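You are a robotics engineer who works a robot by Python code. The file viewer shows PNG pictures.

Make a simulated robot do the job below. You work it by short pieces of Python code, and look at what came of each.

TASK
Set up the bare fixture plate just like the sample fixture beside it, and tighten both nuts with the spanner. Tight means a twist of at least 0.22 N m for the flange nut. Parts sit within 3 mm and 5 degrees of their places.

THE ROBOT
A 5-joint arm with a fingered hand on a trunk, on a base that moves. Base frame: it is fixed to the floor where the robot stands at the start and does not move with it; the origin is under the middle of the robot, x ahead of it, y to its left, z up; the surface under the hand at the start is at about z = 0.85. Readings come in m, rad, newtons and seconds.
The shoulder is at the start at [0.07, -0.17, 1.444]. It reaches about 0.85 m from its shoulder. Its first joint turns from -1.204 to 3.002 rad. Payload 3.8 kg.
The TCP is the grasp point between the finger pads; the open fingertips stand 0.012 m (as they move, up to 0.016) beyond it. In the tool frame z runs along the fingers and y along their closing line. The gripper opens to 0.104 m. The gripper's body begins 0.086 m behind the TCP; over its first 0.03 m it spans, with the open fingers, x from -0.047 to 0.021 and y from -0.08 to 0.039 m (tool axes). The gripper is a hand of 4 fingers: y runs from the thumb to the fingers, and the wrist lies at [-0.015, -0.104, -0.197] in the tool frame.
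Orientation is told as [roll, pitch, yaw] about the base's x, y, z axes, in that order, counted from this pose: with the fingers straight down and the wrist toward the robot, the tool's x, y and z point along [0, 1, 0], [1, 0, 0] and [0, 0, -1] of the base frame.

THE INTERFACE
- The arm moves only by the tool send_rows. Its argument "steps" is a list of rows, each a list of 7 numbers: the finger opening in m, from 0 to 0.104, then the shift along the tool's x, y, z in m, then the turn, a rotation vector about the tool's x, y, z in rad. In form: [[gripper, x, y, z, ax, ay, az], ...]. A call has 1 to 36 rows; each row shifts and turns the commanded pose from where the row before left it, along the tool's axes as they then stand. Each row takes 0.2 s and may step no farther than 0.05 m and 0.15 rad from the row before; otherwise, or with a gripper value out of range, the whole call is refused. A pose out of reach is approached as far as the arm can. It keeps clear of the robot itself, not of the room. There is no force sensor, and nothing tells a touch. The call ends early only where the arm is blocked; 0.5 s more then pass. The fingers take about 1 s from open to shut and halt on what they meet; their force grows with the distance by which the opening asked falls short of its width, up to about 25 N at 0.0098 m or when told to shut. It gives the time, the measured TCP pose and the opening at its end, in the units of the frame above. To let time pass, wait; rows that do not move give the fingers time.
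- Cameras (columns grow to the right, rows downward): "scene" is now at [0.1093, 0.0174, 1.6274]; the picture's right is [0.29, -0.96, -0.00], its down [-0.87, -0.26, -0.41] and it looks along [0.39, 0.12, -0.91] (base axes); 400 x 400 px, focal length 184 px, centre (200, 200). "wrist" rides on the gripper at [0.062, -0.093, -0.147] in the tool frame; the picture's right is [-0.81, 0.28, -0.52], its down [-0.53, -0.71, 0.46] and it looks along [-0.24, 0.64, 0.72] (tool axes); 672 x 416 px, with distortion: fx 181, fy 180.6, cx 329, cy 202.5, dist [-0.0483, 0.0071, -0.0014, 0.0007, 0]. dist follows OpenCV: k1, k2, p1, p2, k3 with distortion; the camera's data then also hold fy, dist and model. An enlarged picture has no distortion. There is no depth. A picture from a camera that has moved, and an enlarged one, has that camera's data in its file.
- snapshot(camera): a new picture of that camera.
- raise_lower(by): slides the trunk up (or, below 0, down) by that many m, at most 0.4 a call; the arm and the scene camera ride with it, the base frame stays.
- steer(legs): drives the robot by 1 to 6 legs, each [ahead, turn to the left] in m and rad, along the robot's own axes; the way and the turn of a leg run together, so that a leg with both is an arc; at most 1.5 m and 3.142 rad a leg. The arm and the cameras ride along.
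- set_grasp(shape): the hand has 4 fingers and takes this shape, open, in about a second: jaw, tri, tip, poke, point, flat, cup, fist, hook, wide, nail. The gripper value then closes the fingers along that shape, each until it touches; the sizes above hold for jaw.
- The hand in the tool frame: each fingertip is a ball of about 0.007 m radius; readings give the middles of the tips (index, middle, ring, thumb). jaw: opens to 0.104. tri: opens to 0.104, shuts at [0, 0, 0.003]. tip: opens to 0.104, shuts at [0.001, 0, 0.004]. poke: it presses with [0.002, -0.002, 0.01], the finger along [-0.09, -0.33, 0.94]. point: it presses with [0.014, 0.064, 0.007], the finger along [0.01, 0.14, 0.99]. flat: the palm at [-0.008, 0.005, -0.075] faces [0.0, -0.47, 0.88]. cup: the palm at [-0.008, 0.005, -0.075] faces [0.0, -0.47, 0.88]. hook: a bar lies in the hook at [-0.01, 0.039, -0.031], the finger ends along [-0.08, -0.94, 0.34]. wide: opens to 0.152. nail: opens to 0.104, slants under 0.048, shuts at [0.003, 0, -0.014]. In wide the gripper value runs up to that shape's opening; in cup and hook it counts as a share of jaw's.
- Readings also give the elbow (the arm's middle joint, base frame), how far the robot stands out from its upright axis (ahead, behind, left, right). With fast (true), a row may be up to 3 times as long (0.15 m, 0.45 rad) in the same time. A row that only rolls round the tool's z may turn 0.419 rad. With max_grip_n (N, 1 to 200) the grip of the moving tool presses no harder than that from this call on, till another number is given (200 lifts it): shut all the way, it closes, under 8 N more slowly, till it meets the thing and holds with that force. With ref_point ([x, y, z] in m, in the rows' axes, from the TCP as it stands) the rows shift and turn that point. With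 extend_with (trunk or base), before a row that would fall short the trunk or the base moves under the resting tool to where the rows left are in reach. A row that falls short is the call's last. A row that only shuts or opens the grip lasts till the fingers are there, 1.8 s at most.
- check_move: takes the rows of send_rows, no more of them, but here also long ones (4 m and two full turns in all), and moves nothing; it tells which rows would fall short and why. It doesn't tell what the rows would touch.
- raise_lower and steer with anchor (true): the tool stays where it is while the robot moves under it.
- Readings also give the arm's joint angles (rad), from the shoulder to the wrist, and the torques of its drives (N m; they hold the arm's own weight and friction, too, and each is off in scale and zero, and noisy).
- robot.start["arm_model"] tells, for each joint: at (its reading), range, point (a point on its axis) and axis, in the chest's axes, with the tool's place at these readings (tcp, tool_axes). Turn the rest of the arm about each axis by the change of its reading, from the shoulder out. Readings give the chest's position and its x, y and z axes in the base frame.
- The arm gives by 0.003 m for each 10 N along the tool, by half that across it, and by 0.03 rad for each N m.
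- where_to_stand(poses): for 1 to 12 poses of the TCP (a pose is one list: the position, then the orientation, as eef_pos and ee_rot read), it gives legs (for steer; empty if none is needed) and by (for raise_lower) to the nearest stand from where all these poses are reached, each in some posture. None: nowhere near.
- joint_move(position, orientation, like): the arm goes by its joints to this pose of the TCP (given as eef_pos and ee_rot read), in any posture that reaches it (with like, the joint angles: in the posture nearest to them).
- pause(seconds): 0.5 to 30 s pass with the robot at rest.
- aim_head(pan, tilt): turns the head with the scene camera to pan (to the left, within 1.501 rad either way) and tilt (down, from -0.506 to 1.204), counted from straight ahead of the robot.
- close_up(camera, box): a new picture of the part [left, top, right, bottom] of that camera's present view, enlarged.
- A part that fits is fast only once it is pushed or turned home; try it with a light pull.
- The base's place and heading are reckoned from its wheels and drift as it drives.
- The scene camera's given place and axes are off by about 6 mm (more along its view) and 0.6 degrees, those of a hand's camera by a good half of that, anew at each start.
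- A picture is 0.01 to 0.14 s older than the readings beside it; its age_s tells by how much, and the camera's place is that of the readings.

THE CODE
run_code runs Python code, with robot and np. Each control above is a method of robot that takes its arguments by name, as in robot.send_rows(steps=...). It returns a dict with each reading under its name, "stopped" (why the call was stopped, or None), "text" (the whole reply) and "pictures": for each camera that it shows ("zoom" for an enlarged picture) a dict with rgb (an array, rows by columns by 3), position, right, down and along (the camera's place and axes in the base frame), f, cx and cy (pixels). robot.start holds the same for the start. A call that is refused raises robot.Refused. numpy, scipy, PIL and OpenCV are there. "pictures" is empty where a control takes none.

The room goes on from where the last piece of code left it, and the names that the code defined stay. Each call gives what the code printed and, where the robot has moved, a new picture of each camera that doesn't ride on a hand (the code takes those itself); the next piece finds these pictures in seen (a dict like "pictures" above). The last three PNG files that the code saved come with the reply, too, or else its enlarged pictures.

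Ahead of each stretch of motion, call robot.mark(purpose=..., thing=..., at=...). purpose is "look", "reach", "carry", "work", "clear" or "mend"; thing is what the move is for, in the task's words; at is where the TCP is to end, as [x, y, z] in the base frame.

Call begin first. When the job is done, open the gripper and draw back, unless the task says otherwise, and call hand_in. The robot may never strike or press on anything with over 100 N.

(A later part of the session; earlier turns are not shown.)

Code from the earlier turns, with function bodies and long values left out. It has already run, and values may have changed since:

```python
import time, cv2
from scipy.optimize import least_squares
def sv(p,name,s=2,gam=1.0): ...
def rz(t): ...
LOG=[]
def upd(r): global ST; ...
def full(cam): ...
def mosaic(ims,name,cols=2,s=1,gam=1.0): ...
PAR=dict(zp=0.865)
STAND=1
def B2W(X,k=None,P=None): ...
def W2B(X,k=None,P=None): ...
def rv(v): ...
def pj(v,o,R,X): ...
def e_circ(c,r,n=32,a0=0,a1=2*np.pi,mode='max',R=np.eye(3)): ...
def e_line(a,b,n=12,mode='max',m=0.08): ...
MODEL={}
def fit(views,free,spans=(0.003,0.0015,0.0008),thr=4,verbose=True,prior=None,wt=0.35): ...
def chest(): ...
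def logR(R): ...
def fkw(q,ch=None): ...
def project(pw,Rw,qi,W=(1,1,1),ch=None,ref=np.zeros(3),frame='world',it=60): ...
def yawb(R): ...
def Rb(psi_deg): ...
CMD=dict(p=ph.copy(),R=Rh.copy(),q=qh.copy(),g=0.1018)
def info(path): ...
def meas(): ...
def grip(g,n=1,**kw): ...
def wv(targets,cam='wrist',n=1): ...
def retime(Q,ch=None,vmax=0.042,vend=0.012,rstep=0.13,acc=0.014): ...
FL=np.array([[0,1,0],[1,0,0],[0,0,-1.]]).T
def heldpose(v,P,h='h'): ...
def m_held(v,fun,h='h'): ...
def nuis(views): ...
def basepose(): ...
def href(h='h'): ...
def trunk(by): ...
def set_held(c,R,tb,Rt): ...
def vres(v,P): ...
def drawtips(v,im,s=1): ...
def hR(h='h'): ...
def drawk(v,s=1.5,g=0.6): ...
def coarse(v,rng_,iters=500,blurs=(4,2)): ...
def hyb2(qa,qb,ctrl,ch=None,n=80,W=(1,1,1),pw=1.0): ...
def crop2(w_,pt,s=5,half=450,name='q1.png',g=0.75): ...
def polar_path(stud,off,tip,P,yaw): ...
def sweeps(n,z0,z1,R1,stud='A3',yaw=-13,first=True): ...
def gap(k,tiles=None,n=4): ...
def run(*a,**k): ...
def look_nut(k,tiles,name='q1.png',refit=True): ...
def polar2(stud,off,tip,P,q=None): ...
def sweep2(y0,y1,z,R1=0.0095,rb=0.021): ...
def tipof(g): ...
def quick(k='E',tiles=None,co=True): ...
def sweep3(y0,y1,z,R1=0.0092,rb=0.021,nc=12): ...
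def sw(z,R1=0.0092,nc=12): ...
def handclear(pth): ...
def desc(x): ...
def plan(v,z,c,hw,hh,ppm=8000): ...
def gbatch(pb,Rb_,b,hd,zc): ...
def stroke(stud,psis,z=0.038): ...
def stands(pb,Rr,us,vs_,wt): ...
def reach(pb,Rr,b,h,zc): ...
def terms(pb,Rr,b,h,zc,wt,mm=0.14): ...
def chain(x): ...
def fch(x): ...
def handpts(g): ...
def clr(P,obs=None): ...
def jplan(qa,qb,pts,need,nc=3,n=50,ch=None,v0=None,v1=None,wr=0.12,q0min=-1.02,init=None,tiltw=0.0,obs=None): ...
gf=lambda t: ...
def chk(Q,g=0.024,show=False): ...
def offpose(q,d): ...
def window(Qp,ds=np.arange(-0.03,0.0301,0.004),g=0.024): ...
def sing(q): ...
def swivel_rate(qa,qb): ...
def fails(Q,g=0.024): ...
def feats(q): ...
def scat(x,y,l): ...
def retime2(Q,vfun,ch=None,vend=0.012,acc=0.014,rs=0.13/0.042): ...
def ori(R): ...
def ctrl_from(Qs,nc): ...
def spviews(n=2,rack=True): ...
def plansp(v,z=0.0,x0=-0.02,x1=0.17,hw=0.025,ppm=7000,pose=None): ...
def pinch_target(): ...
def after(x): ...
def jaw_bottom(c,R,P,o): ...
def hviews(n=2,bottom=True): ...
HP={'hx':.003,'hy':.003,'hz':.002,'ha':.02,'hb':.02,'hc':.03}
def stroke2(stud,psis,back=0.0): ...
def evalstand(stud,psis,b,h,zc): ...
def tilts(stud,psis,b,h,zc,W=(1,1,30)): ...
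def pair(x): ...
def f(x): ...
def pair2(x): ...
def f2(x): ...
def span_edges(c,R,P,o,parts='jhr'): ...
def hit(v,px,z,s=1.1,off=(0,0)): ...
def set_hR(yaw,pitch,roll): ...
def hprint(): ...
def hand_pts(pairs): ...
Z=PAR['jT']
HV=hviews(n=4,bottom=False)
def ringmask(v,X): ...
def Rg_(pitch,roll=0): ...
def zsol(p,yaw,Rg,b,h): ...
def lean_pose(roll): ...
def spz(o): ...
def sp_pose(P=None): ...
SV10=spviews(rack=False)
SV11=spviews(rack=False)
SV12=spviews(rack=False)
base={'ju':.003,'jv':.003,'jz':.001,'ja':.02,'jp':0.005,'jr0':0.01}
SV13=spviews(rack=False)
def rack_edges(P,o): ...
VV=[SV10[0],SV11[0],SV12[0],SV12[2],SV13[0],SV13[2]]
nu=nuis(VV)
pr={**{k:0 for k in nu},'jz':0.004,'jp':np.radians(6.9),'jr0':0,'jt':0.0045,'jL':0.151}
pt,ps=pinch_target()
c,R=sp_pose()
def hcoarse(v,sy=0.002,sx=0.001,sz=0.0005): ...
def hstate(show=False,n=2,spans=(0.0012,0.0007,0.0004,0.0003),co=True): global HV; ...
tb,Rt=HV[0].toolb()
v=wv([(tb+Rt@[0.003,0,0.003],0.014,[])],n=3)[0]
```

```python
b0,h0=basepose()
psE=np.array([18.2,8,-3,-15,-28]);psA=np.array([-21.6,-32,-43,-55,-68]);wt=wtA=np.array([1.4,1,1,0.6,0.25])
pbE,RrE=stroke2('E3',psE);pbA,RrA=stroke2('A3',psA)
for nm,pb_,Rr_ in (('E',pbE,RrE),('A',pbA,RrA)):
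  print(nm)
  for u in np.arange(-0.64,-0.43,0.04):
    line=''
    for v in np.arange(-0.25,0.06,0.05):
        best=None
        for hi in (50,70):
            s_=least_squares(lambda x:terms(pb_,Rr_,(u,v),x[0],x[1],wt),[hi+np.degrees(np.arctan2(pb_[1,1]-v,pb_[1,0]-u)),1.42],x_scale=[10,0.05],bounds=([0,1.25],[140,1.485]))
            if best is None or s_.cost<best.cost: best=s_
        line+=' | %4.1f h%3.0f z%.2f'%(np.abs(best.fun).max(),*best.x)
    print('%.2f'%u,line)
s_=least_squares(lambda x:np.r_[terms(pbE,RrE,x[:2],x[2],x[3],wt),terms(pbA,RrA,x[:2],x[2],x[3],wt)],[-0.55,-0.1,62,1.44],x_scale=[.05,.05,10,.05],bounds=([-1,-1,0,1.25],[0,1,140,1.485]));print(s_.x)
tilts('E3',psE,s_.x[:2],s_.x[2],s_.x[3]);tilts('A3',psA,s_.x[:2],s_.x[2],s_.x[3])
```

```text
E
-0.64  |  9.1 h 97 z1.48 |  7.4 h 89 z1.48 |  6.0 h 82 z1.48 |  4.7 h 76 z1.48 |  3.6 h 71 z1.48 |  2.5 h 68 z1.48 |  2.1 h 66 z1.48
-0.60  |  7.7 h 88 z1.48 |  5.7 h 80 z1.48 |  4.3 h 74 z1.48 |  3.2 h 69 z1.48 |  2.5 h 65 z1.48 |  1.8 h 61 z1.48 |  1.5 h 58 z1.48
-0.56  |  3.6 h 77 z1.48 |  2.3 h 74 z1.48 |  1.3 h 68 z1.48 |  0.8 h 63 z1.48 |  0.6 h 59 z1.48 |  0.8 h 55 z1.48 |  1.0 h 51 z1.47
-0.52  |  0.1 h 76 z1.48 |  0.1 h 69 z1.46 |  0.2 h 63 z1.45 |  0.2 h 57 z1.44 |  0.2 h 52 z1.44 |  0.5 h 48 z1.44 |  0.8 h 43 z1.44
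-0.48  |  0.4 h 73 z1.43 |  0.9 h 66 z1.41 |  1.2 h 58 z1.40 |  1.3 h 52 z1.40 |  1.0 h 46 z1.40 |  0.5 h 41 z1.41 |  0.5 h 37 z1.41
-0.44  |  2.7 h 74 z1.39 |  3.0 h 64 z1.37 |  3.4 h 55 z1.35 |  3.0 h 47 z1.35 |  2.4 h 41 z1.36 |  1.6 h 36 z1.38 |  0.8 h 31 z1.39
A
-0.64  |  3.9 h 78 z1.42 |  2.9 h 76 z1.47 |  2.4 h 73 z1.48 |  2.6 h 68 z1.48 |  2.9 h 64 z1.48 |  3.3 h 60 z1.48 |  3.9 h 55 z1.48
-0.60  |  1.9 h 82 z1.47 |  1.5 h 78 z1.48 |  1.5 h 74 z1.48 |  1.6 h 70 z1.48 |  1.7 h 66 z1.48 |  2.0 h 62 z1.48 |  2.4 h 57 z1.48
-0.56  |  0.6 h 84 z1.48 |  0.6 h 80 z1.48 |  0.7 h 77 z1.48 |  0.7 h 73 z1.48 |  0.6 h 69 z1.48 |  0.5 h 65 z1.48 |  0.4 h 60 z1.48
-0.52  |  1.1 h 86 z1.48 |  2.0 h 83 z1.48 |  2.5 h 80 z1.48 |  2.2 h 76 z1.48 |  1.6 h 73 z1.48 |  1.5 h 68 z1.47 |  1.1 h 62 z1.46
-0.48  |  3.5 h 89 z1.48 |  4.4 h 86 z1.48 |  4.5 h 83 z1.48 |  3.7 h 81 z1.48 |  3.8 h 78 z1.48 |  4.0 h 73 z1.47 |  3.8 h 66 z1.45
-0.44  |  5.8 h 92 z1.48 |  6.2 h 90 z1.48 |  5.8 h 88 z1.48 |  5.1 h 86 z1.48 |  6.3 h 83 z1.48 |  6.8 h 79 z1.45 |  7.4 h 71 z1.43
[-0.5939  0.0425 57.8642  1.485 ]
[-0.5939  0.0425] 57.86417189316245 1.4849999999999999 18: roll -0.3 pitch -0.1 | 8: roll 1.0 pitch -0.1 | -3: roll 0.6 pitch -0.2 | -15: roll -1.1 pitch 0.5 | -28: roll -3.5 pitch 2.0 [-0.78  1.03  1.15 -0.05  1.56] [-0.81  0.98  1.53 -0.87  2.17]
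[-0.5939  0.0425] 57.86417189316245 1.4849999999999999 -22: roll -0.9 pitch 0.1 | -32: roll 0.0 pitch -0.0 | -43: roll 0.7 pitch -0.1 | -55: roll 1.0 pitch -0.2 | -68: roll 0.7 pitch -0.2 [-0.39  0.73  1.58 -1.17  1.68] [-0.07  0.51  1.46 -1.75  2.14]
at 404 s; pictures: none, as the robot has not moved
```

```python
def f(x):
    bE,hE,bA,hA=pair(x);return np.r_[terms(pbE,RrE,bE,hE,x[4],wt),terms(pbA,RrA,bA,hA,x[4],wtA),3*x[0],6*x[2]]
s_=least_squares(f,[-0.12,0.3,-0.02,0.25,1.47],bounds=([-0.5,-2,-0.5,-2,1.3],[0.5,2,0.5,2,1.478]));XP=s_.x;print(XP)
bE,hE,bA,hA=pair(XP);tilts('E3',psE,bE,hE,XP[4]);tilts('A3',psA,bA,hA,XP[4])
robot.mark(purpose='carry',thing='spanner to the second flange nut',at=B2W(pbE[0]).tolist())
r=trunk(0.012);hstate(True)
```

```text
[-0.1191  0.3814 -0.0547  0.2455  1.478 ]
[-0.5421 -0.1495] 65.8600047599606 1.4779999999999962 18: roll -0.1 pitch 0.0 | 8: roll 0.2 pitch -0.0 | -3: roll 0.0 pitch -0.0 | -15: roll -0.1 pitch 0.0 | -28: roll -0.3 pitch 0.1 [-0.74  0.96  1.6  -0.61  1.59] [-0.54  0.72  1.77 -1.38  1.97]
[-0.5581 -0.2016] 79.92764429242645 1.4779999999999962 -22: roll -0.3 pitch 0.0 | -32: roll 0.2 pitch -0.0 | -43: roll 0.4 pitch -0.1 | -55: roll -0.2 pitch 0.1 | -68: roll -1.5 pitch 0.7 [-0.19  0.64  1.5  -1.47  1.84] [ 0.19  0.49  1.16 -1.87  2.35]
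t 404.7 bench mm [ 101.9 -499.6   10.1] err mm [ 1.2 -0.  -0.8] rot err [ 2.  6. -2.] yaw 1.0 tilt 7.2 open 0.0025 chest z 1.3937 tq [-4.56, 12.63, -2.9, 0.15, 0.12]
   jaw [69.26 -3.98  4.74] pinch [-1.64 -1.63  1.73] yaw -1.90 pitch -2.43 roll 0.61
numpy/_core/fromnumeric.py:3860: RuntimeWarning: Mean of empty slice.
  return _methods._mean(a, axis=axis, dtype=dtype,
numpy/_core/_methods.py:144: RuntimeWarning: invalid value encountered in scalar divide
  ret = ret.dtype.type(ret / rcount)
   res [1.17, nan] jaw bench [  95.8 -430.5   14.3] tips [[7.3, 2.6, 3.1], [-7.8, 4.6, 1.6], [0.4, -3.5, -0.2]]
at 405 s; pictures: scene, a.png
```

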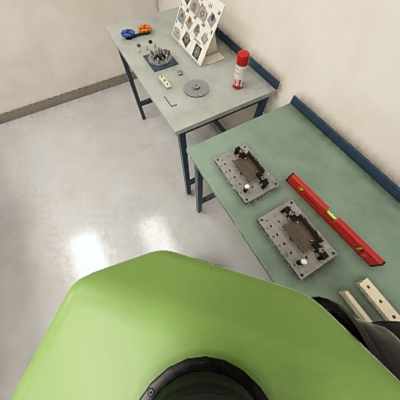

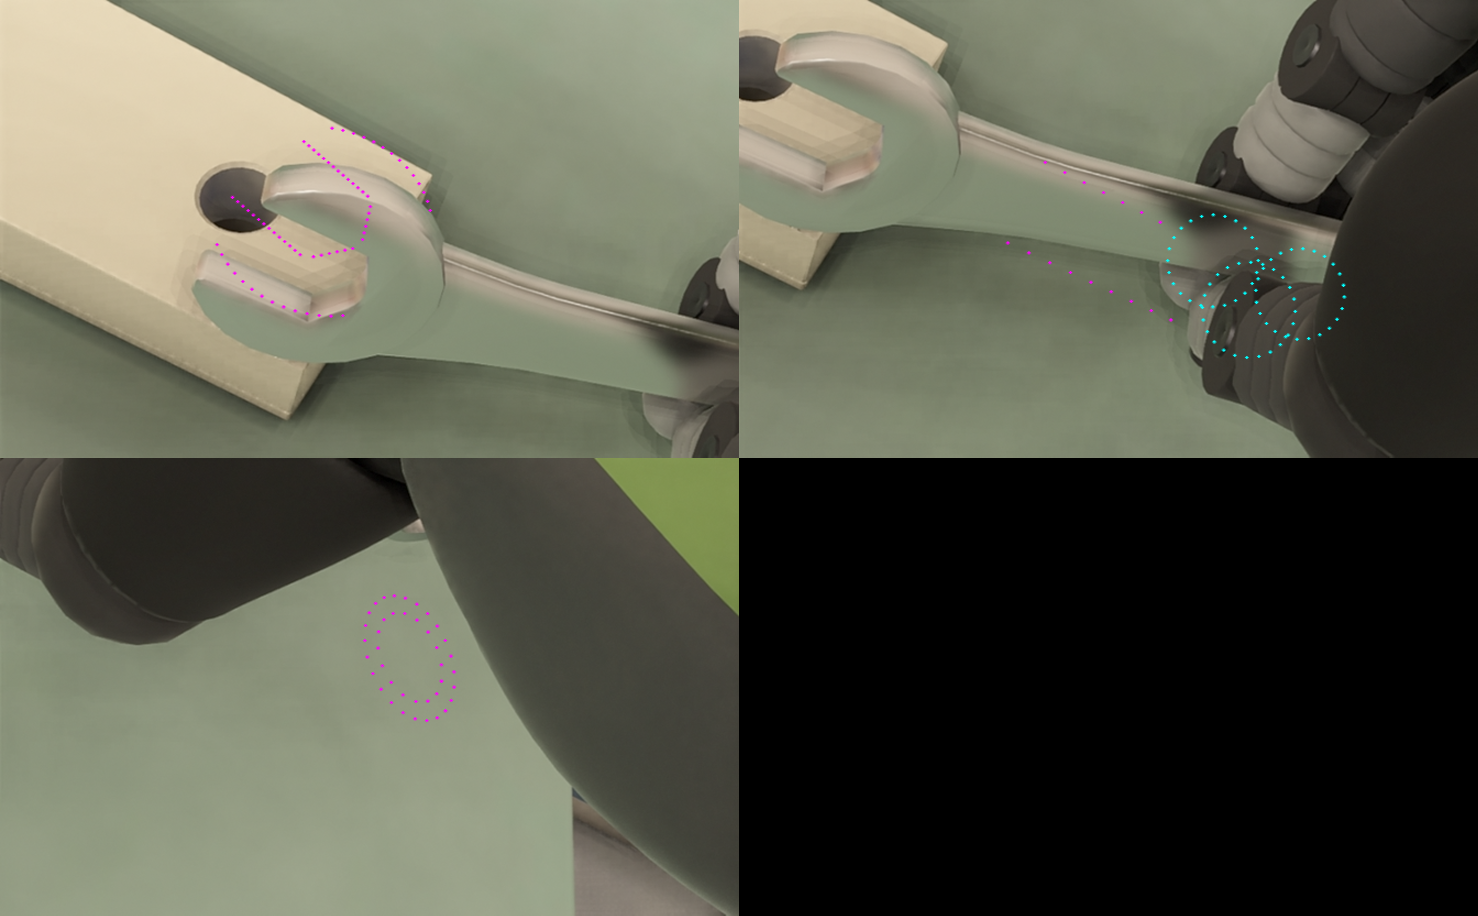

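```python
fp=full('wrist');sv(fp,'b.png',1.6,0.8)
tb,Rt=W2B(meas()[0]),rz(-PAR[f'sa{STAND}'])@meas()[1]
W1=wv([(tb+Rt@[0.06,0,0.0],0.02,[]),(tb+Rt@[0.003,0,-0.005],0.016,[]),(tb+Rt@[-0.075,0,-0.015],0.02,[])],n=3)
mosaic([drawk_ for drawk_ in [cv2.resize((255*(np.clip(v.p['rgb'],0,255)/255)**0.7).astype(np.uint8),None,fx=1.3,fy=1.3,interpolation=cv2.INTER_CUBIC) for v in W1]],'a.png',2)
last=None
for i,L in enumerate(LOG):
    if L.get('shape')=='tri' and L['opening']<0.027:
        ft=(np.array(L['fingertips'])[[0,1,3]]*1e3).round(1);key=(round(L['opening'],3),)
        if key!=last: print(i,L['time'],'z %.1f'%((L['eef_pos'][2]-PAR['zp'])*1e3),L['opening'],ft.tolist(),'d %.1f'%((ft[0,1]+ft[1,1])/2-ft[2,1]))
        last=key
```

```text
5 11.4 z 19.5 0.014 [[9.0, 13.1, 3.6], [-9.5, 11.1, 4.5], [-0.8, -16.0, 3.5]] d 28.1
6 15.4 z 50.0 0.0127 [[9.0, 13.1, 3.6], [-10.2, 9.7, 4.0], [0.5, -15.8, 3.4]] d 27.2
12 27.5 z 99.0 0.0121 [[10.9, 12.8, 4.1], [-9.9, 12.6, 3.3], [0.2, -16.2, 2.7]] d 28.9
15 31.0 z 20.1 0.0108 [[8.4, 13.5, 3.5], [-9.9, 12.6, 3.3], [0.2, -16.2, 2.7]] d 29.2
18 37.4 z 13.8 0.0252 [[8.7, 15.4, 3.5], [-8.6, 13.7, 3.7], [0.1, -25.0, 3.3]] d 39.5
19 41.6 z 34.1 0.009 [[8.8, 9.1, 3.8], [-9.7, 3.8, 2.9], [0.9, -17.0, 2.3]] d 23.4
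24 50.9 z 20.8 0.0143 [[9.1, 11.2, 3.3], [-8.7, 12.2, 3.4], [0.2, -17.3, 2.4]] d 29.0
26 55.6 z 20.1 0.0151 [[9.2, 10.8, 2.8], [-8.9, 11.1, 4.0], [0.2, -17.3, 2.4]] d 28.2
31 66.0 z 8.3 0.0001 [[9.4, 17.4, 3.8], [-7.7, 4.0, 4.9], [0.6, -3.3, 2.9]] d 14.0
37 76.5 z 8.5 0.0015 [[6.0, 6.4, 4.8], [-9.3, 6.4, 2.6], [0.0, -7.1, 1.7]] d 13.5
38 77.5 z 27.9 0.0 [[7.8, 5.9, 3.8], [-7.8, 6.6, 4.4], [-2.3, -7.6, 2.5]] d 13.8
42 89.9 z 85.6 0.0254 [[7.9, 20.6, 3.6], [-8.4, 20.3, 4.2], [0.3, -20.5, 2.2]] d 41.0
47 97.7 z 5.9 0.0042 [[7.4, 7.1, 3.4], [-9.3, 5.7, 1.9], [2.5, -7.8, 1.9]] d 14.2
55 112.2 z 51.4 0.0033 [[9.0, 6.1, 3.0], [-10.5, 5.1, 1.7], [-0.2, -8.0, 2.3]] d 13.6
61 124.2 z 19.0 0.0126 [[10.3, 12.1, 5.4], [-7.7, 13.6, 4.0], [-0.2, -17.9, 3.7]] d 30.8
63 129.0 z 107.8 0.0137 [[8.9, 12.7, 5.1], [-10.1, 12.9, 4.4], [0.0, -18.0, 3.6]] d 30.8
66 131.7 z 38.7 0.0135 [[8.9, 12.7, 5.1], [-10.1, 12.9, 4.4], [0.0, -18.0, 3.6]] d 30.8
72 144.2 z 18.6 0.0176 [[8.8, 16.4, 3.5], [-8.8, 15.1, 3.9], [-0.1, -16.0, 2.1]] d 31.8
74 145.8 z 74.0 0.0174 [[8.8, 16.4, 3.5], [-8.8, 15.1, 3.9], [-0.1, -16.0, 2.1]] d 31.8
82 157.8 z 39.4 0.0175 [[8.9, 15.3, 3.7], [-9.0, 15.1, 2.8], [-0.1, -16.3, 3.6]] d 31.5
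85 162.0 z 12.6 0.0224 [[9.8, 18.6, 3.5], [-8.5, 18.7, 3.9], [-0.5, -20.3, 3.2]] d 39.0
86 163.2 z -6.6 0.0226 [[9.8, 18.6, 3.5], [-8.5, 18.7, 3.9], [-0.6, -16.5, 1.9]] d 35.1
87 163.9 z -6.1 0.0252 [[9.8, 18.6, 3.5], [-8.5, 18.7, 3.9], [0.5, -20.3, 2.3]] d 39.0
88 165.2 z -4.5 0.0047 [[8.7, 5.7, 4.2], [-7.7, 9.9, 4.2], [0.2, -12.9, 3.4]] d 20.7
89 166.3 z 6.8 0.0 [[8.0, 3.6, 4.3], [-8.9, 5.5, 3.8], [-0.7, -7.8, 3.1]] d 12.3
185 403.8 z -0.1 0.0076 [[9.1, 8.5, 5.5], [-8.5, 10.0, 3.6], [-0.1, -14.8, 3.4]] d 24.1
186 404.7 z 10.1 0.0025 [[7.3, 2.6, 3.1], [-7.8, 4.6, 1.6], [0.4, -3.5, -0.2]] d 7.1
at 405 s; pictures: b.png, a.png
```

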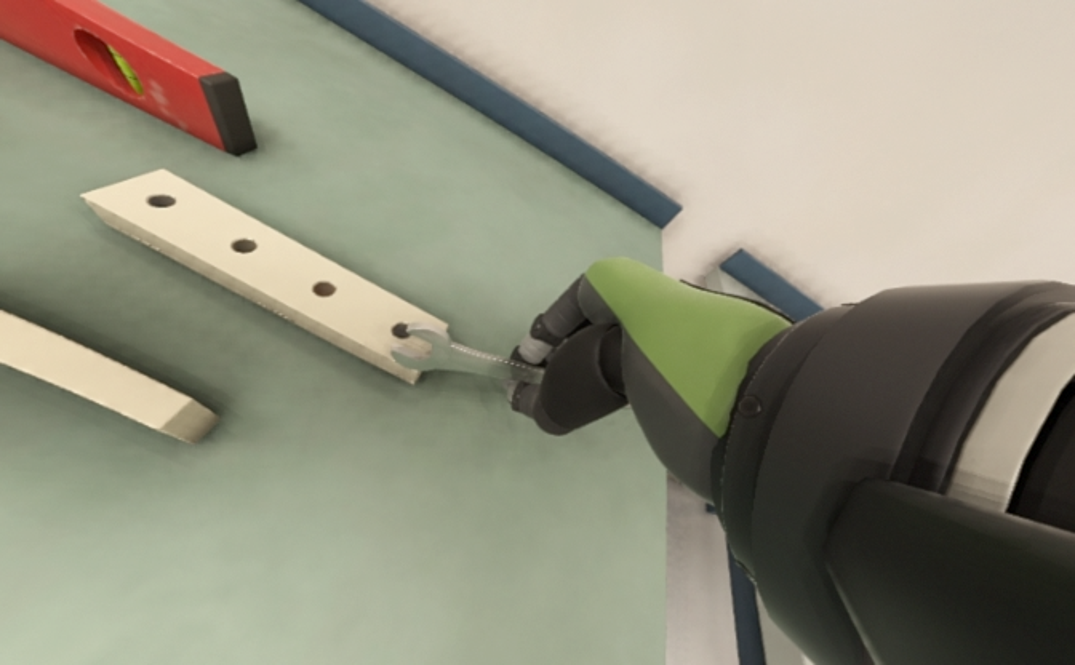

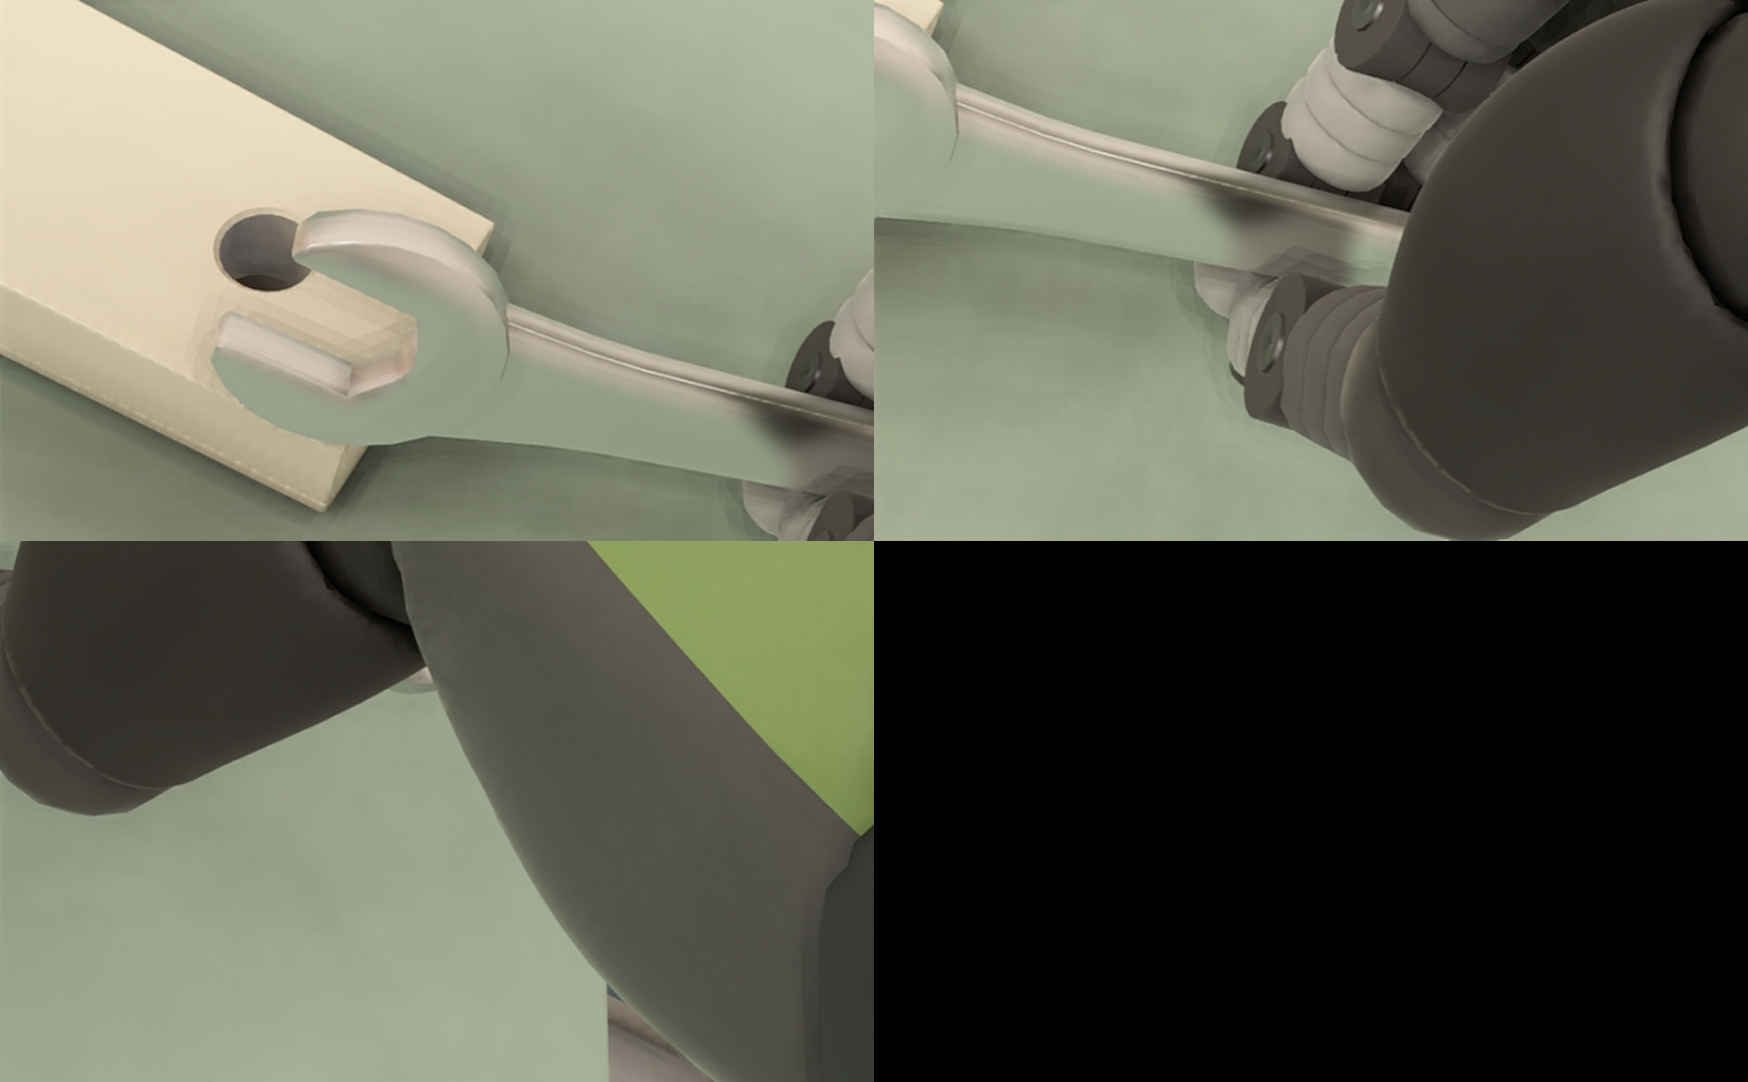

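```python
def hand_pts(pairs,s=1.1,extra=None):
    def f(x):
        P=dict(PAR);P.update(zip(HP,x));r=[]
        for v,px,m in pairs:
            c,R=heldpose(v,P);o,Rc=v.camb(P);r+=list(pj(v,o,Rc,(c+R@np.array(m))[None])[0]-np.array(px)/s)
        return np.array(r+(extra(P) if extra else []))
    s_=least_squares(f,[PAR[k] for k in HP],x_scale=[1e-3]*3+[1e-2]*3);PAR.update(zip(HP,map(float,s_.x)));print(s_.fun.round(1))
set_hR(0,-10,-75);PAR.update(hx=0.069,hy=-0.003,hz=0.004)
Rj=rz(PAR['jA']);W_=PAR['jW'];x1=PAR['jD']-W_*np.tan(np.pi/6);Z=PAR['jT']
def onhandle(P):
    c,R=heldpose(W1[0],P);t_,R_=W1[0].toolb(P);return [(R_.T@(c+R@[0.069,0,0]-t_))[1]/0.001]
hand_pts([(W1[0],(417,320),Rj@[x1,W_,Z]),(W1[0],(352,398),Rj@[x1,-W_,Z]),(W1[0],(414,372),Rj@[PAR['jD'],0,Z]),(W1[0],(293,258),Rj@[-0.0118,W_,Z]),(W1[0],(216,347),Rj@[-0.0118,-W_,Z]),(W1[0],(352,368),Rj@[x1,-W_,-Z]),(W1[2],(422,137),[PAR['jL'],-0.0102,PAR['jt']])],1.3,onhandle);hprint()
for v,pt_ in zip(W1,'jhr'): v.objs=[m_held(v,(lambda pt:lambda c,R,P,o:span_edges(c,R,P,o,pt))(pt_))];v.keep=None
c,R=heldpose(W1[0],PAR);print(c,R.round(2),'head low',(c+R@[0.001,-0.0147,0]),'ring low',c+R@[0.151,-0.0102,0])
mosaic([drawk(v,1.3,0.7) for v in W1],'a.png',2)
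```

```text
[  1.7  -0.8   2.3   1.7   3.9   1.6 -11.1  -1.6  -0.4  -2.6   5.8   1.9  -1.9   1.2   6.7]
   jaw [ 65.24 -15.45  -5.32] pinch [-1.88  7.36 -9.21] yaw -18.77 pitch -3.14 roll -65.34
[ 0.0844 -0.436   0.0239] [[ 0.34  0.38 -0.86]
 [-0.94  0.07 -0.34]
 [-0.07  0.92  0.38]] head low [ 0.0792 -0.438   0.0103] ring low [ 0.1314 -0.5786  0.0046]
at 405 s; pictures: a.png
```

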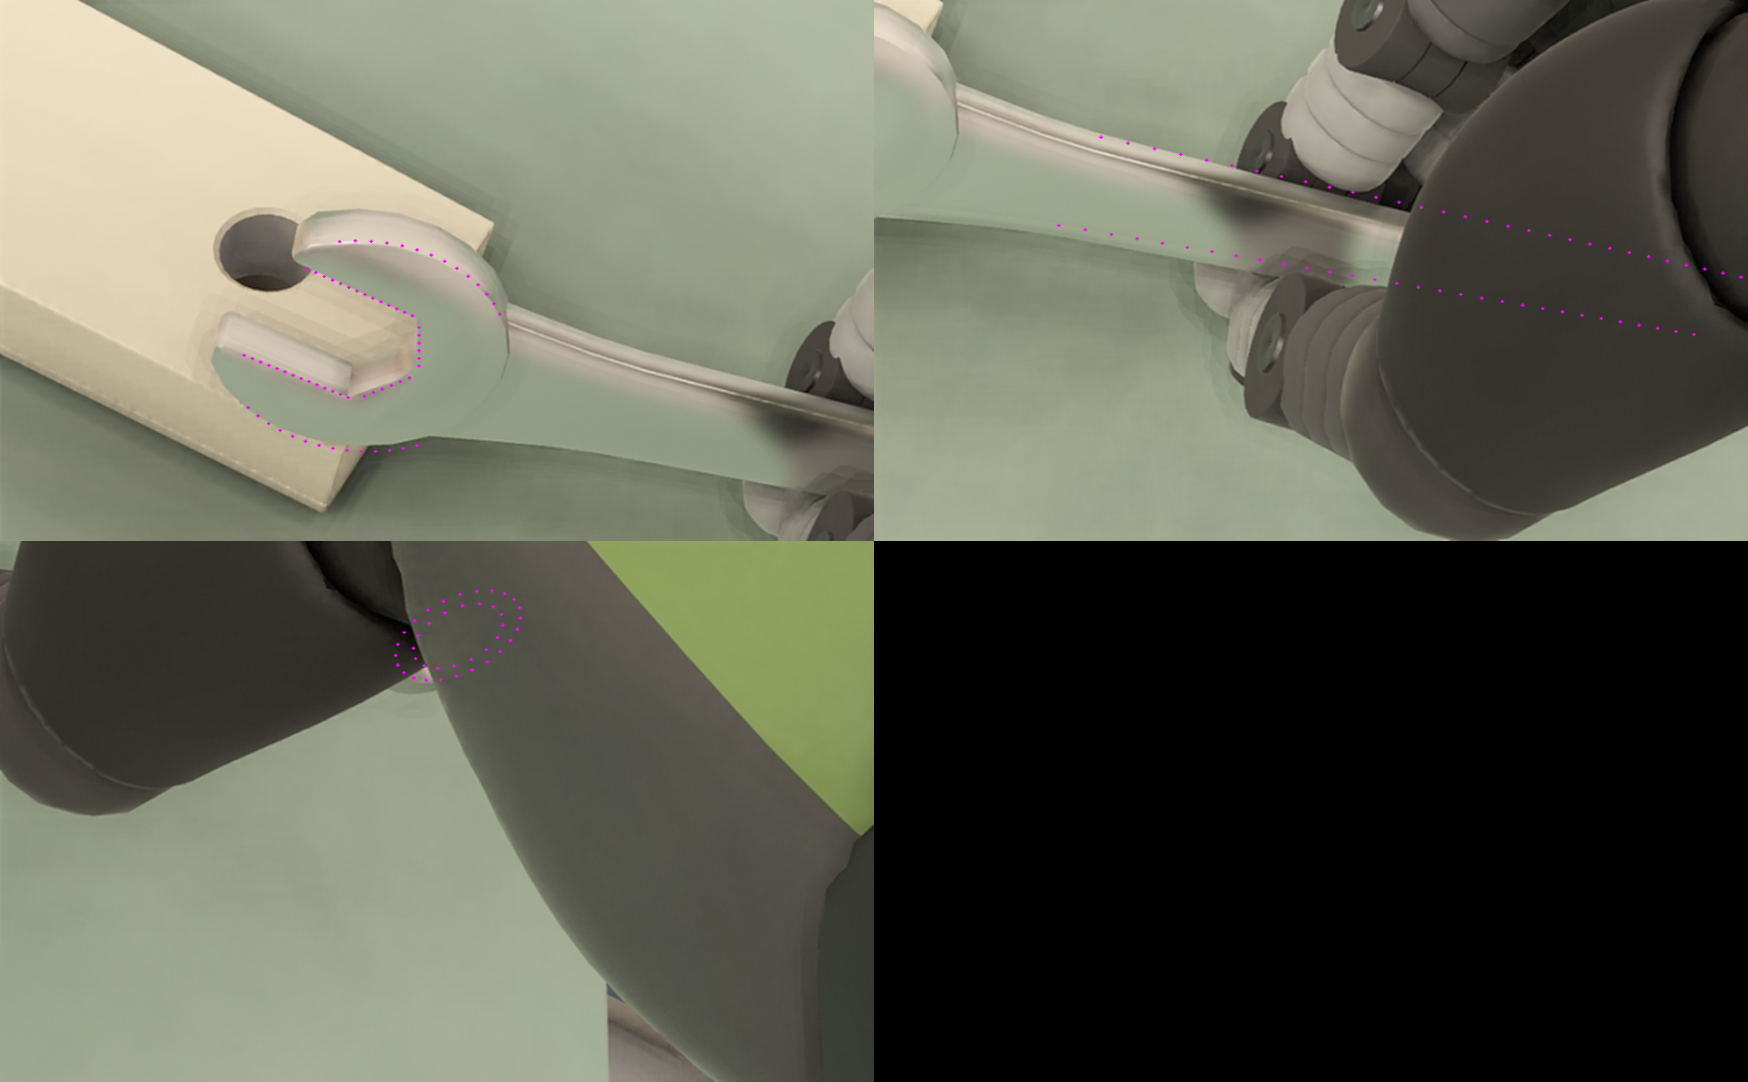

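```python
def edge_on(c,R,P,o,parts='j'):
    T=lambda *a:c+R@np.array(a);W_,A,Z=P['jW'],P['jA'],P['jT']-0.0002;Rj=R@rz(A);J=lambda *a:c+Rj@np.array(a);D=P['jD'];x1=D-W_*np.tan(np.pi/6);E=[];C=(P['jC'],P['jCy'])
    if 'j' in parts:
        E+=[e_line(J(-0.0105,W_,Z),J(x1,W_,Z),12,'near'),e_line(J(-0.0105,-W_,Z),J(x1,-W_,Z),10,'near'),e_line(J(-0.0105,-W_,-Z),J(x1,-W_,-Z),10,'near'),e_line(J(x1,W_,Z),J(D,0,Z),5,'near',0.15),e_line(J(x1,-W_,Z),J(D,0,Z),5,'near',0.15)]
        E+=[e_circ(T(*C,-Z),P['jR'],14,0.9,2.1,'near',R),e_circ(T(*C,Z),P['jR'],14,-2.6,-1.1,'near',R),e_circ(T(*C,Z),P['jR'],6,-0.3,0.4,'near',R)]
    if 'h' in parts:
        hw=lambda x,s:np.interp(x,[0.032,0.128],[P['jo']+s*P['jh'],P['jo2']+s*P['jh2']])
        E+=[e_line(T(0.032,hw(0.032,1)-0.0003,-0.0016),T(0.08,hw(0.08,1)-0.0003,-0.0016),20,'near',0.0),e_line(T(0.032,hw(0.032,-1)+0.0003,0.0016),T(0.06,hw(0.06,-1)+0.0003,0.0016),14,'near',0.0)]
    return E
W1[0].objs=[m_held(W1[0],lambda c,R,P,o:edge_on(c,R,P,o,'j'))];W1[1].objs=[m_held(W1[1],lambda c,R,P,o:edge_on(c,R,P,o,'h'))]
pairs=[(W1[0],(417,320),Rj@[x1,W_,Z]),(W1[0],(352,398),Rj@[x1,-W_,Z]),(W1[0],(414,372),Rj@[PAR['jD'],0,Z]),(W1[0],(293,258),Rj@[-0.0125,W_,Z]),(W1[0],(216,347),Rj@[-0.0125,-W_,Z]),(W1[0],(352,368),Rj@[x1,-W_,-Z]),(W1[2],(415,142),[PAR['jL'],-0.0102,0.002])]
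for y0 in (-4,0,3,7):
    def ex(P):
        c,R=heldpose(W1[0],P);t_,R_=W1[0].toolb(P);return [((R_.T@(c+R@[0.069,0,0]-t_))[1]*1e3-y0)*8]
    hand_pts(pairs,1.3,ex);hprint()
    fit(W1[:2],{'hx':.01,'hy':.01,'hz':.01,'ha':.2,'hb':.2,'hc':.2},(0.001,0.0006,0.0004,0.0003),thr=2.0,verbose=False);hprint()
    c,R=heldpose(W1[0],PAR);print('     ',[round(float(np.mean(np.minimum(np.abs(vres(x,PAR)),2))),2) for x in W1[:2]],'head low',((c+R@[0.001,-0.0151,0])*1e3).round(1),'ring low',((c+R@[0.151,-0.0102,0])*1e3).round(1))
mosaic([drawk(v,1.3,0.7) for v in W1],'a.png',2)
```

```text
[ 16.    7.9   0.7   4.1  12.1   8.4 -14.5  -2.9 -20.4  -8.1   4.6  -3.8   0.5   9.1  15. ]
   jaw [ 64.45 -25.34 -25.14] pinch [ -2.31  -1.45 -21.34] yaw -19.69 pitch 3.07 roll -74.76
   jaw [ 65.29 -21.79 -18.14] pinch [ -1.16   2.88 -13.95] yaw -20.37 pitch 3.38 roll -73.09
      [0.74, 0.51] head low [  74.1 -437.5   22.1] ring low [ 129.8 -575.1    0.2]
[ 10.3   5.1   1.9   3.4   9.    6.3 -14.3  -3.  -12.8  -6.9   5.9  -1.2  -0.4   5.6   9. ]
   jaw [ 64.67 -21.2  -16.86] pinch [ -2.51   1.77 -16.12] yaw -18.88 pitch 0.60 roll -71.67
   jaw [ 65.78 -19.08 -12.64] pinch [ -1.69   3.01 -13.74] yaw -18.13 pitch -0.89 roll -70.47
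      [0.85, 1.05] head low [  76.4 -437.4   16.8] ring low [ 126.9 -578.3    5.7]
[  6.1   3.1   2.7   2.8   6.6   4.7 -13.9  -3.   -7.3  -6.1   6.8   0.8  -1.1   3.4   5.1]
   jaw [ 64.84 -17.85 -10.14] pinch [ -2.61   4.26 -11.96] yaw -18.15 pitch -1.46 roll -68.76
   jaw [ 65.49 -17.4   -9.04] pinch [-1.25  6.74 -6.82] yaw -19.88 pitch 1.79 roll -68.93
      [0.84, 0.68] head low [  77.5 -436.9   13.4] ring low [ 132.4 -575.4   -4.6]
[  0.8   0.4   3.5   2.1   3.3   2.6 -12.9  -3.   -0.   -5.2   8.    3.7  -2.3   0.8   0.7]
   jaw [ 65.06 -13.06  -0.51] pinch [-2.62  7.68 -6.09] yaw -17.03 pitch -4.50 roll -63.98
   jaw [ 65.65 -16.51  -7.25] pinch [-1.27  7.19 -5.94] yaw -19.50 pitch 1.06 roll -68.16
      [0.72, 0.8] head low [  78.3 -436.7   11.7] ring low [ 132.3 -575.8   -4.5]
at 405 s; pictures: a.png
```

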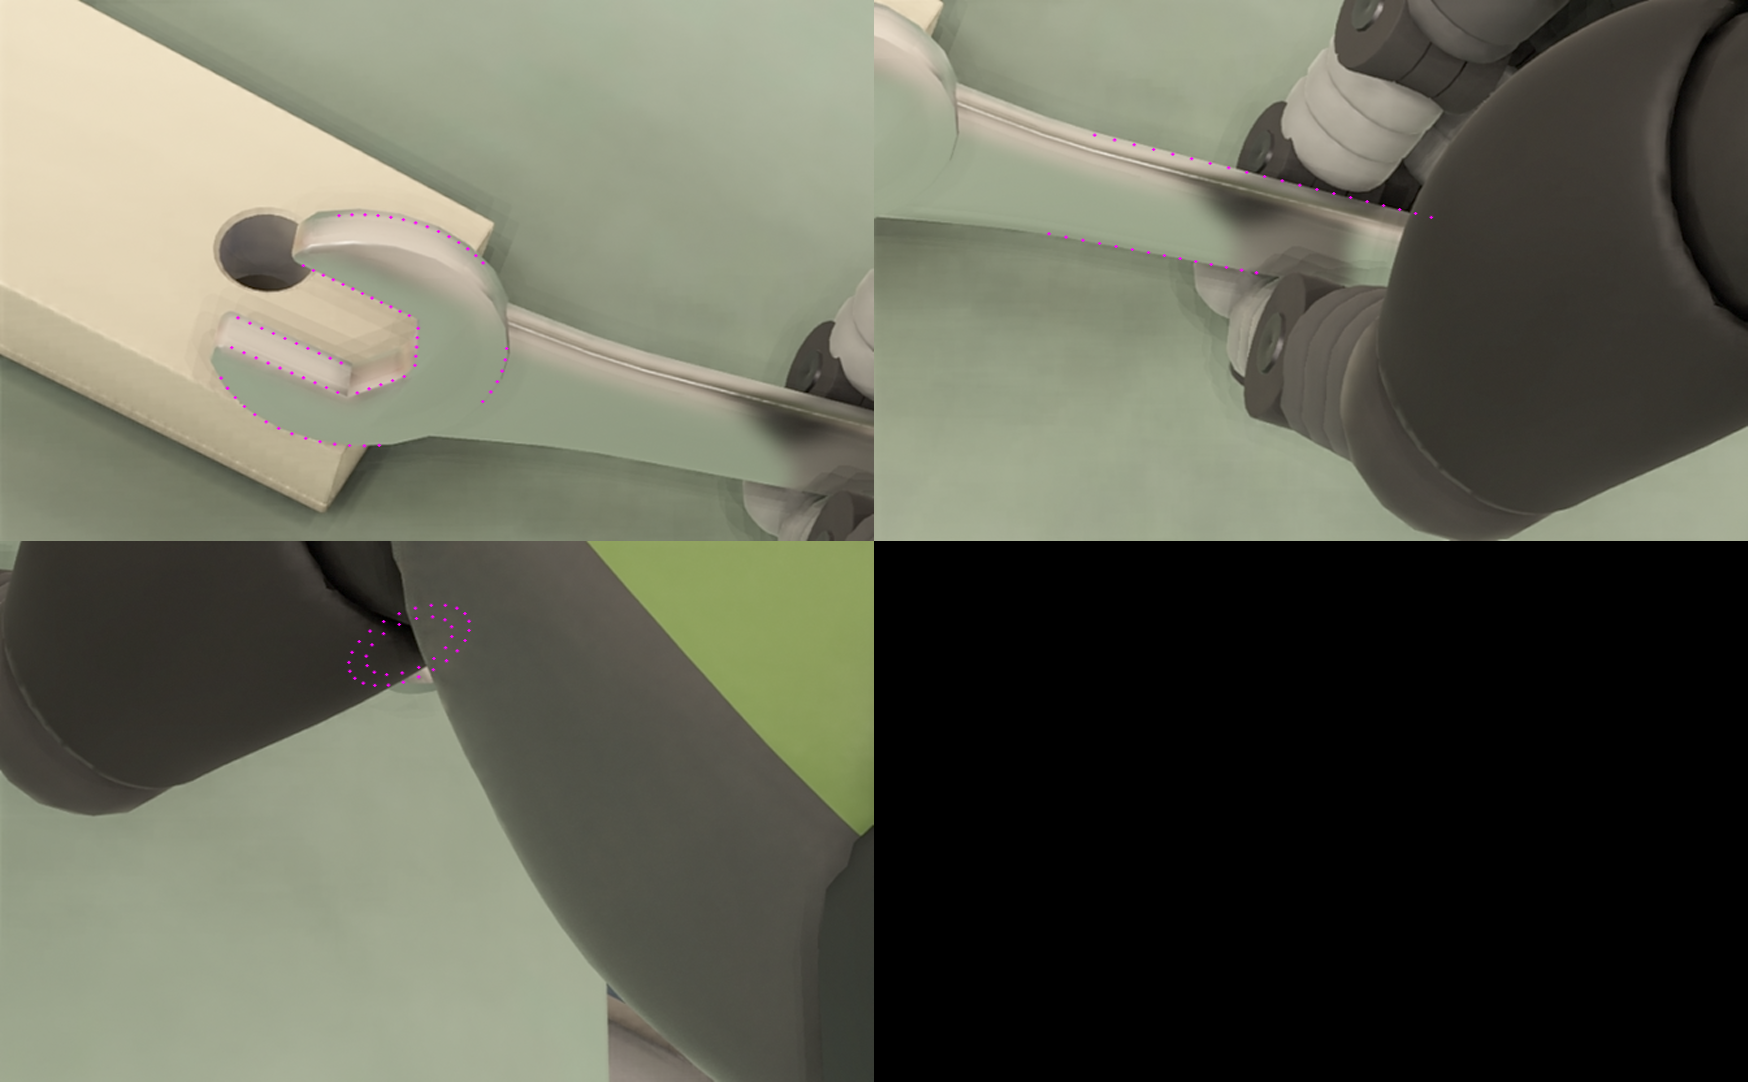

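```python
set_hR(-19.3,0.5,-69.5);PAR.update(hx=0.0655,hy=-0.0183,hz=-0.011);hprint()
ref=href()+hR()@[0.001,-0.0151,0]
for yw in (-8,-12,-16):
    Rt_=Rb(yw)@Rg_(7);tg=B2W([0.089,-0.427,0.001]);qe=project(tg,Rt_,CMD['q'],(1,1,3),None,ref);p_,R_=fkw(qe)
    print(yw,qe.round(2),(W2B(p_)*1e3).round(1),yawb(R_),np.degrees(logR(Rb(yawb(R_)).T@R_)).round(1),'ring low',W2B(p_+R_@(href()+hR()@[0.151,-0.0102,0])))
print(W2B(CMD['p']+CMD['R']@ref),chest()[0])
```

```text
jaw [ 65.5 -18.3 -11. ] pinch [ -1.51   5.17 -11.62] yaw -19.30 pitch -0.50 roll 69.49
-8 [-0.69  0.98  0.7   0.3   1.71] [ 104.6 -489.7  -29.3] -7.9662045061669735 [-2.7  6.  -0. ] ring low [ 0.1206 -0.5728 -0.0143]
-12 [-0.72  0.99  0.75  0.24  1.8 ] [  99.8 -490.2  -30.6] -11.968626068299212 [-1.4  6.7 -0. ] ring low [ 0.1103 -0.5744 -0.0173]
-16 [-0.76  1.    0.81  0.16  1.88] [  94.9 -490.5  -31.5] -15.991193595062985 [-0.3  7.  -0. ] ring low [ 0.0998 -0.5753 -0.0191]
[ 0.0767 -0.4407  0.0435] [-0.1133 -0.0718  1.3937]
at 405 s; pictures: none, as the robot has not moved
```

```python
def set_hR(yaw,pitch,roll):
    R=rz(np.radians(yaw))@rv([0,np.radians(pitch),0])@np.diag([-1,1,-1.])@rv([-np.radians(roll),0,0]);w=logR(R@FL.T);PAR.update(ha=w[0],hb=w[1],hc=w[2])
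set_hR(-19.3,0.5,-69.5);hprint()
ref=href()+hR()@[0.001,-0.0151,0];print(W2B(CMD['p']+CMD['R']@ref))
for yw in (-8,-12,-16):
    Rt_=Rb(yw)@Rg_(7);tg=B2W([0.089,-0.427,0.001]);qe=project(tg,Rt_,CMD['q'],(1,1,3),None,ref);p_,R_=fkw(qe)
    print(yw,qe.round(2),(W2B(p_)*1e3).round(1),yawb(R_),np.degrees(logR(Rb(yawb(R_)).T@R_)).round(1),'ring low',W2B(p_+R_@(href()+hR()@[0.151,-0.0102,0])))
mosaic([drawk(v,1.3,0.7) for v in W1[:2]],'a.png',2)
```

```text
jaw [ 65.5 -18.3 -11. ] pinch [ -1.51   5.17 -10.38] yaw -19.30 pitch 0.50 roll -69.49
[ 0.0766 -0.4372  0.0154]
-8 [-0.82  1.07  0.78  0.31  1.86] [ 103.1 -492.4   -4.3] -8.01483907585166 [ 0.9  7.3 -0. ] ring low [ 0.1201 -0.573  -0.0145]
-12 [-0.87  1.09  0.83  0.25  1.95] [  98.5 -493.2   -5.1] -12.055473125620892 [ 2.2  7.5 -0. ] ring low [ 0.1097 -0.5747 -0.0163]
-16 [-0.91  1.1   0.89  0.18  2.04] [  93.8 -493.7   -5.4] -16.112092511914746 [ 3.3  7.4 -0. ] ring low [ 0.0991 -0.5758 -0.0169]
at 405 s; pictures: a.png
```

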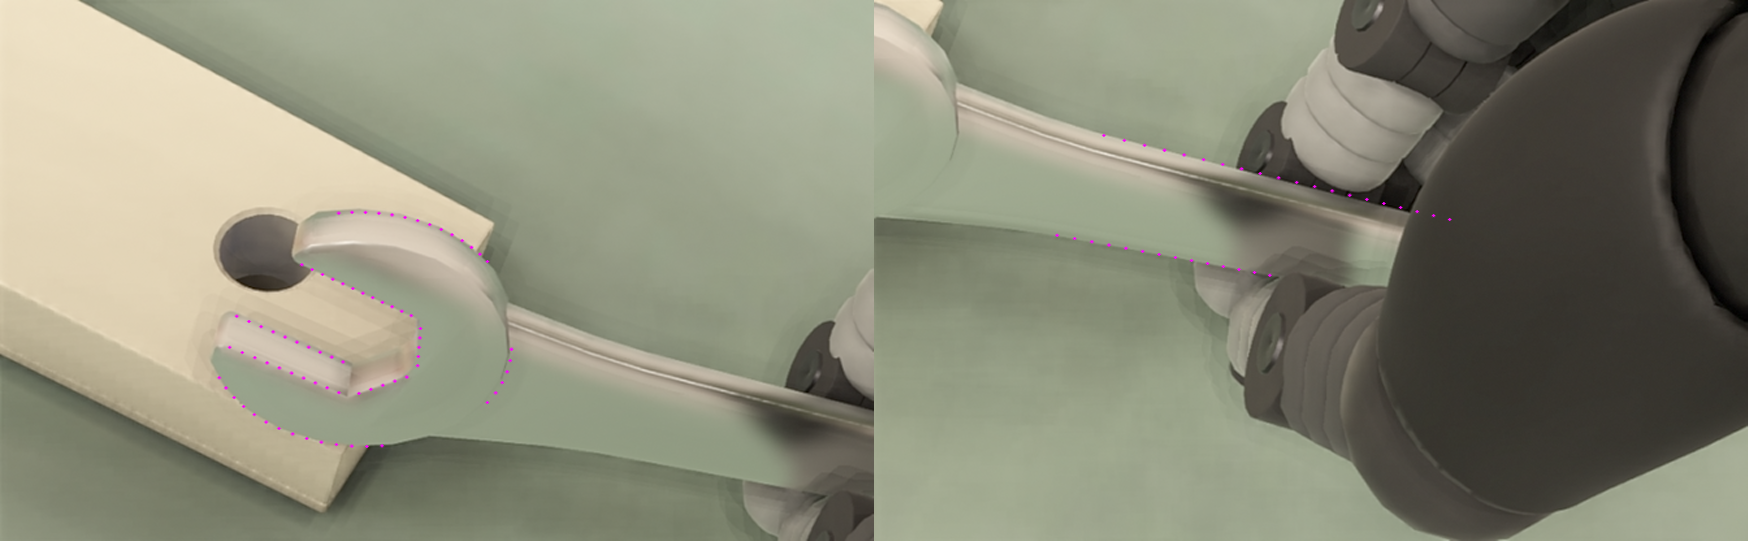

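```python
Rt_=Rb(-14)@Rg_(7);tg=B2W([0.090,-0.426,0.003]);qe=project(tg,Rt_,CMD['q'],(1,1,3),None,ref);pe=fkw(qe)[0]
Q=hyb2(CMD['q'],qe,[pe+[0,0,0.011]]);pth=retime(Q,vmax=0.006,vend=0.004,rstep=0.035,acc=0.004);info(pth);print(fails([o[2] for o in pth],0))
robot.mark(purpose='mend',thing='spanner: lay it flat on the rack again',at=pe.tolist())
r=run(pth,g=0.0);print(ST['fingertips'])
tb,Rt=W2B(meas()[0]),rz(-PAR[f'sa{STAND}'])@meas()[1]
W2=wv([(tb+Rt@[0.06,0,0.0],0.02,[]),(tb+Rt@[0.003,0,-0.005],0.016,[]),(tb+Rt@[-0.075,0,-0.015],0.02,[])],n=3)
W2[0].objs=[m_held(W2[0],lambda c,R,P,o:edge_on(c,R,P,o,'j'))];W2[1].objs=[m_held(W2[1],lambda c,R,P,o:edge_on(c,R,P,o,'h'))];W2[2].objs=[m_held(W2[2],lambda c,R,P,o:span_edges(c,R,P,o,'r'))]
mosaic([drawk(v,1.3,0.7) for v in W2],'a.png',2)
```

```text
rows 9 margin 0.25 maxtilt 8.3 end [ 0.0971 -0.4925 -0.0035] yaw -14.1 tilt 8.1 q [-0.9   1.1   0.87  0.21  2.01]
([], '')
t 406.8 bench mm [  96.7 -492.9   -2.6] err mm [-0.4 -0.4  0.9] rot err [-3. -2. -3.] yaw -14.3 tilt 7.9 open 0.001 chest z 1.398 tq [-4.35, 11.11, -2.44, -0.2, 0.09]
[[0.0073, 0.0026, 0.0031], [-0.0095, 0.004, 0.0014], [-0.0252, -0.0042, -0.0653], [-0.0003, -0.0043, 0.0008]]
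at 407 s; pictures: scene, a.png
```

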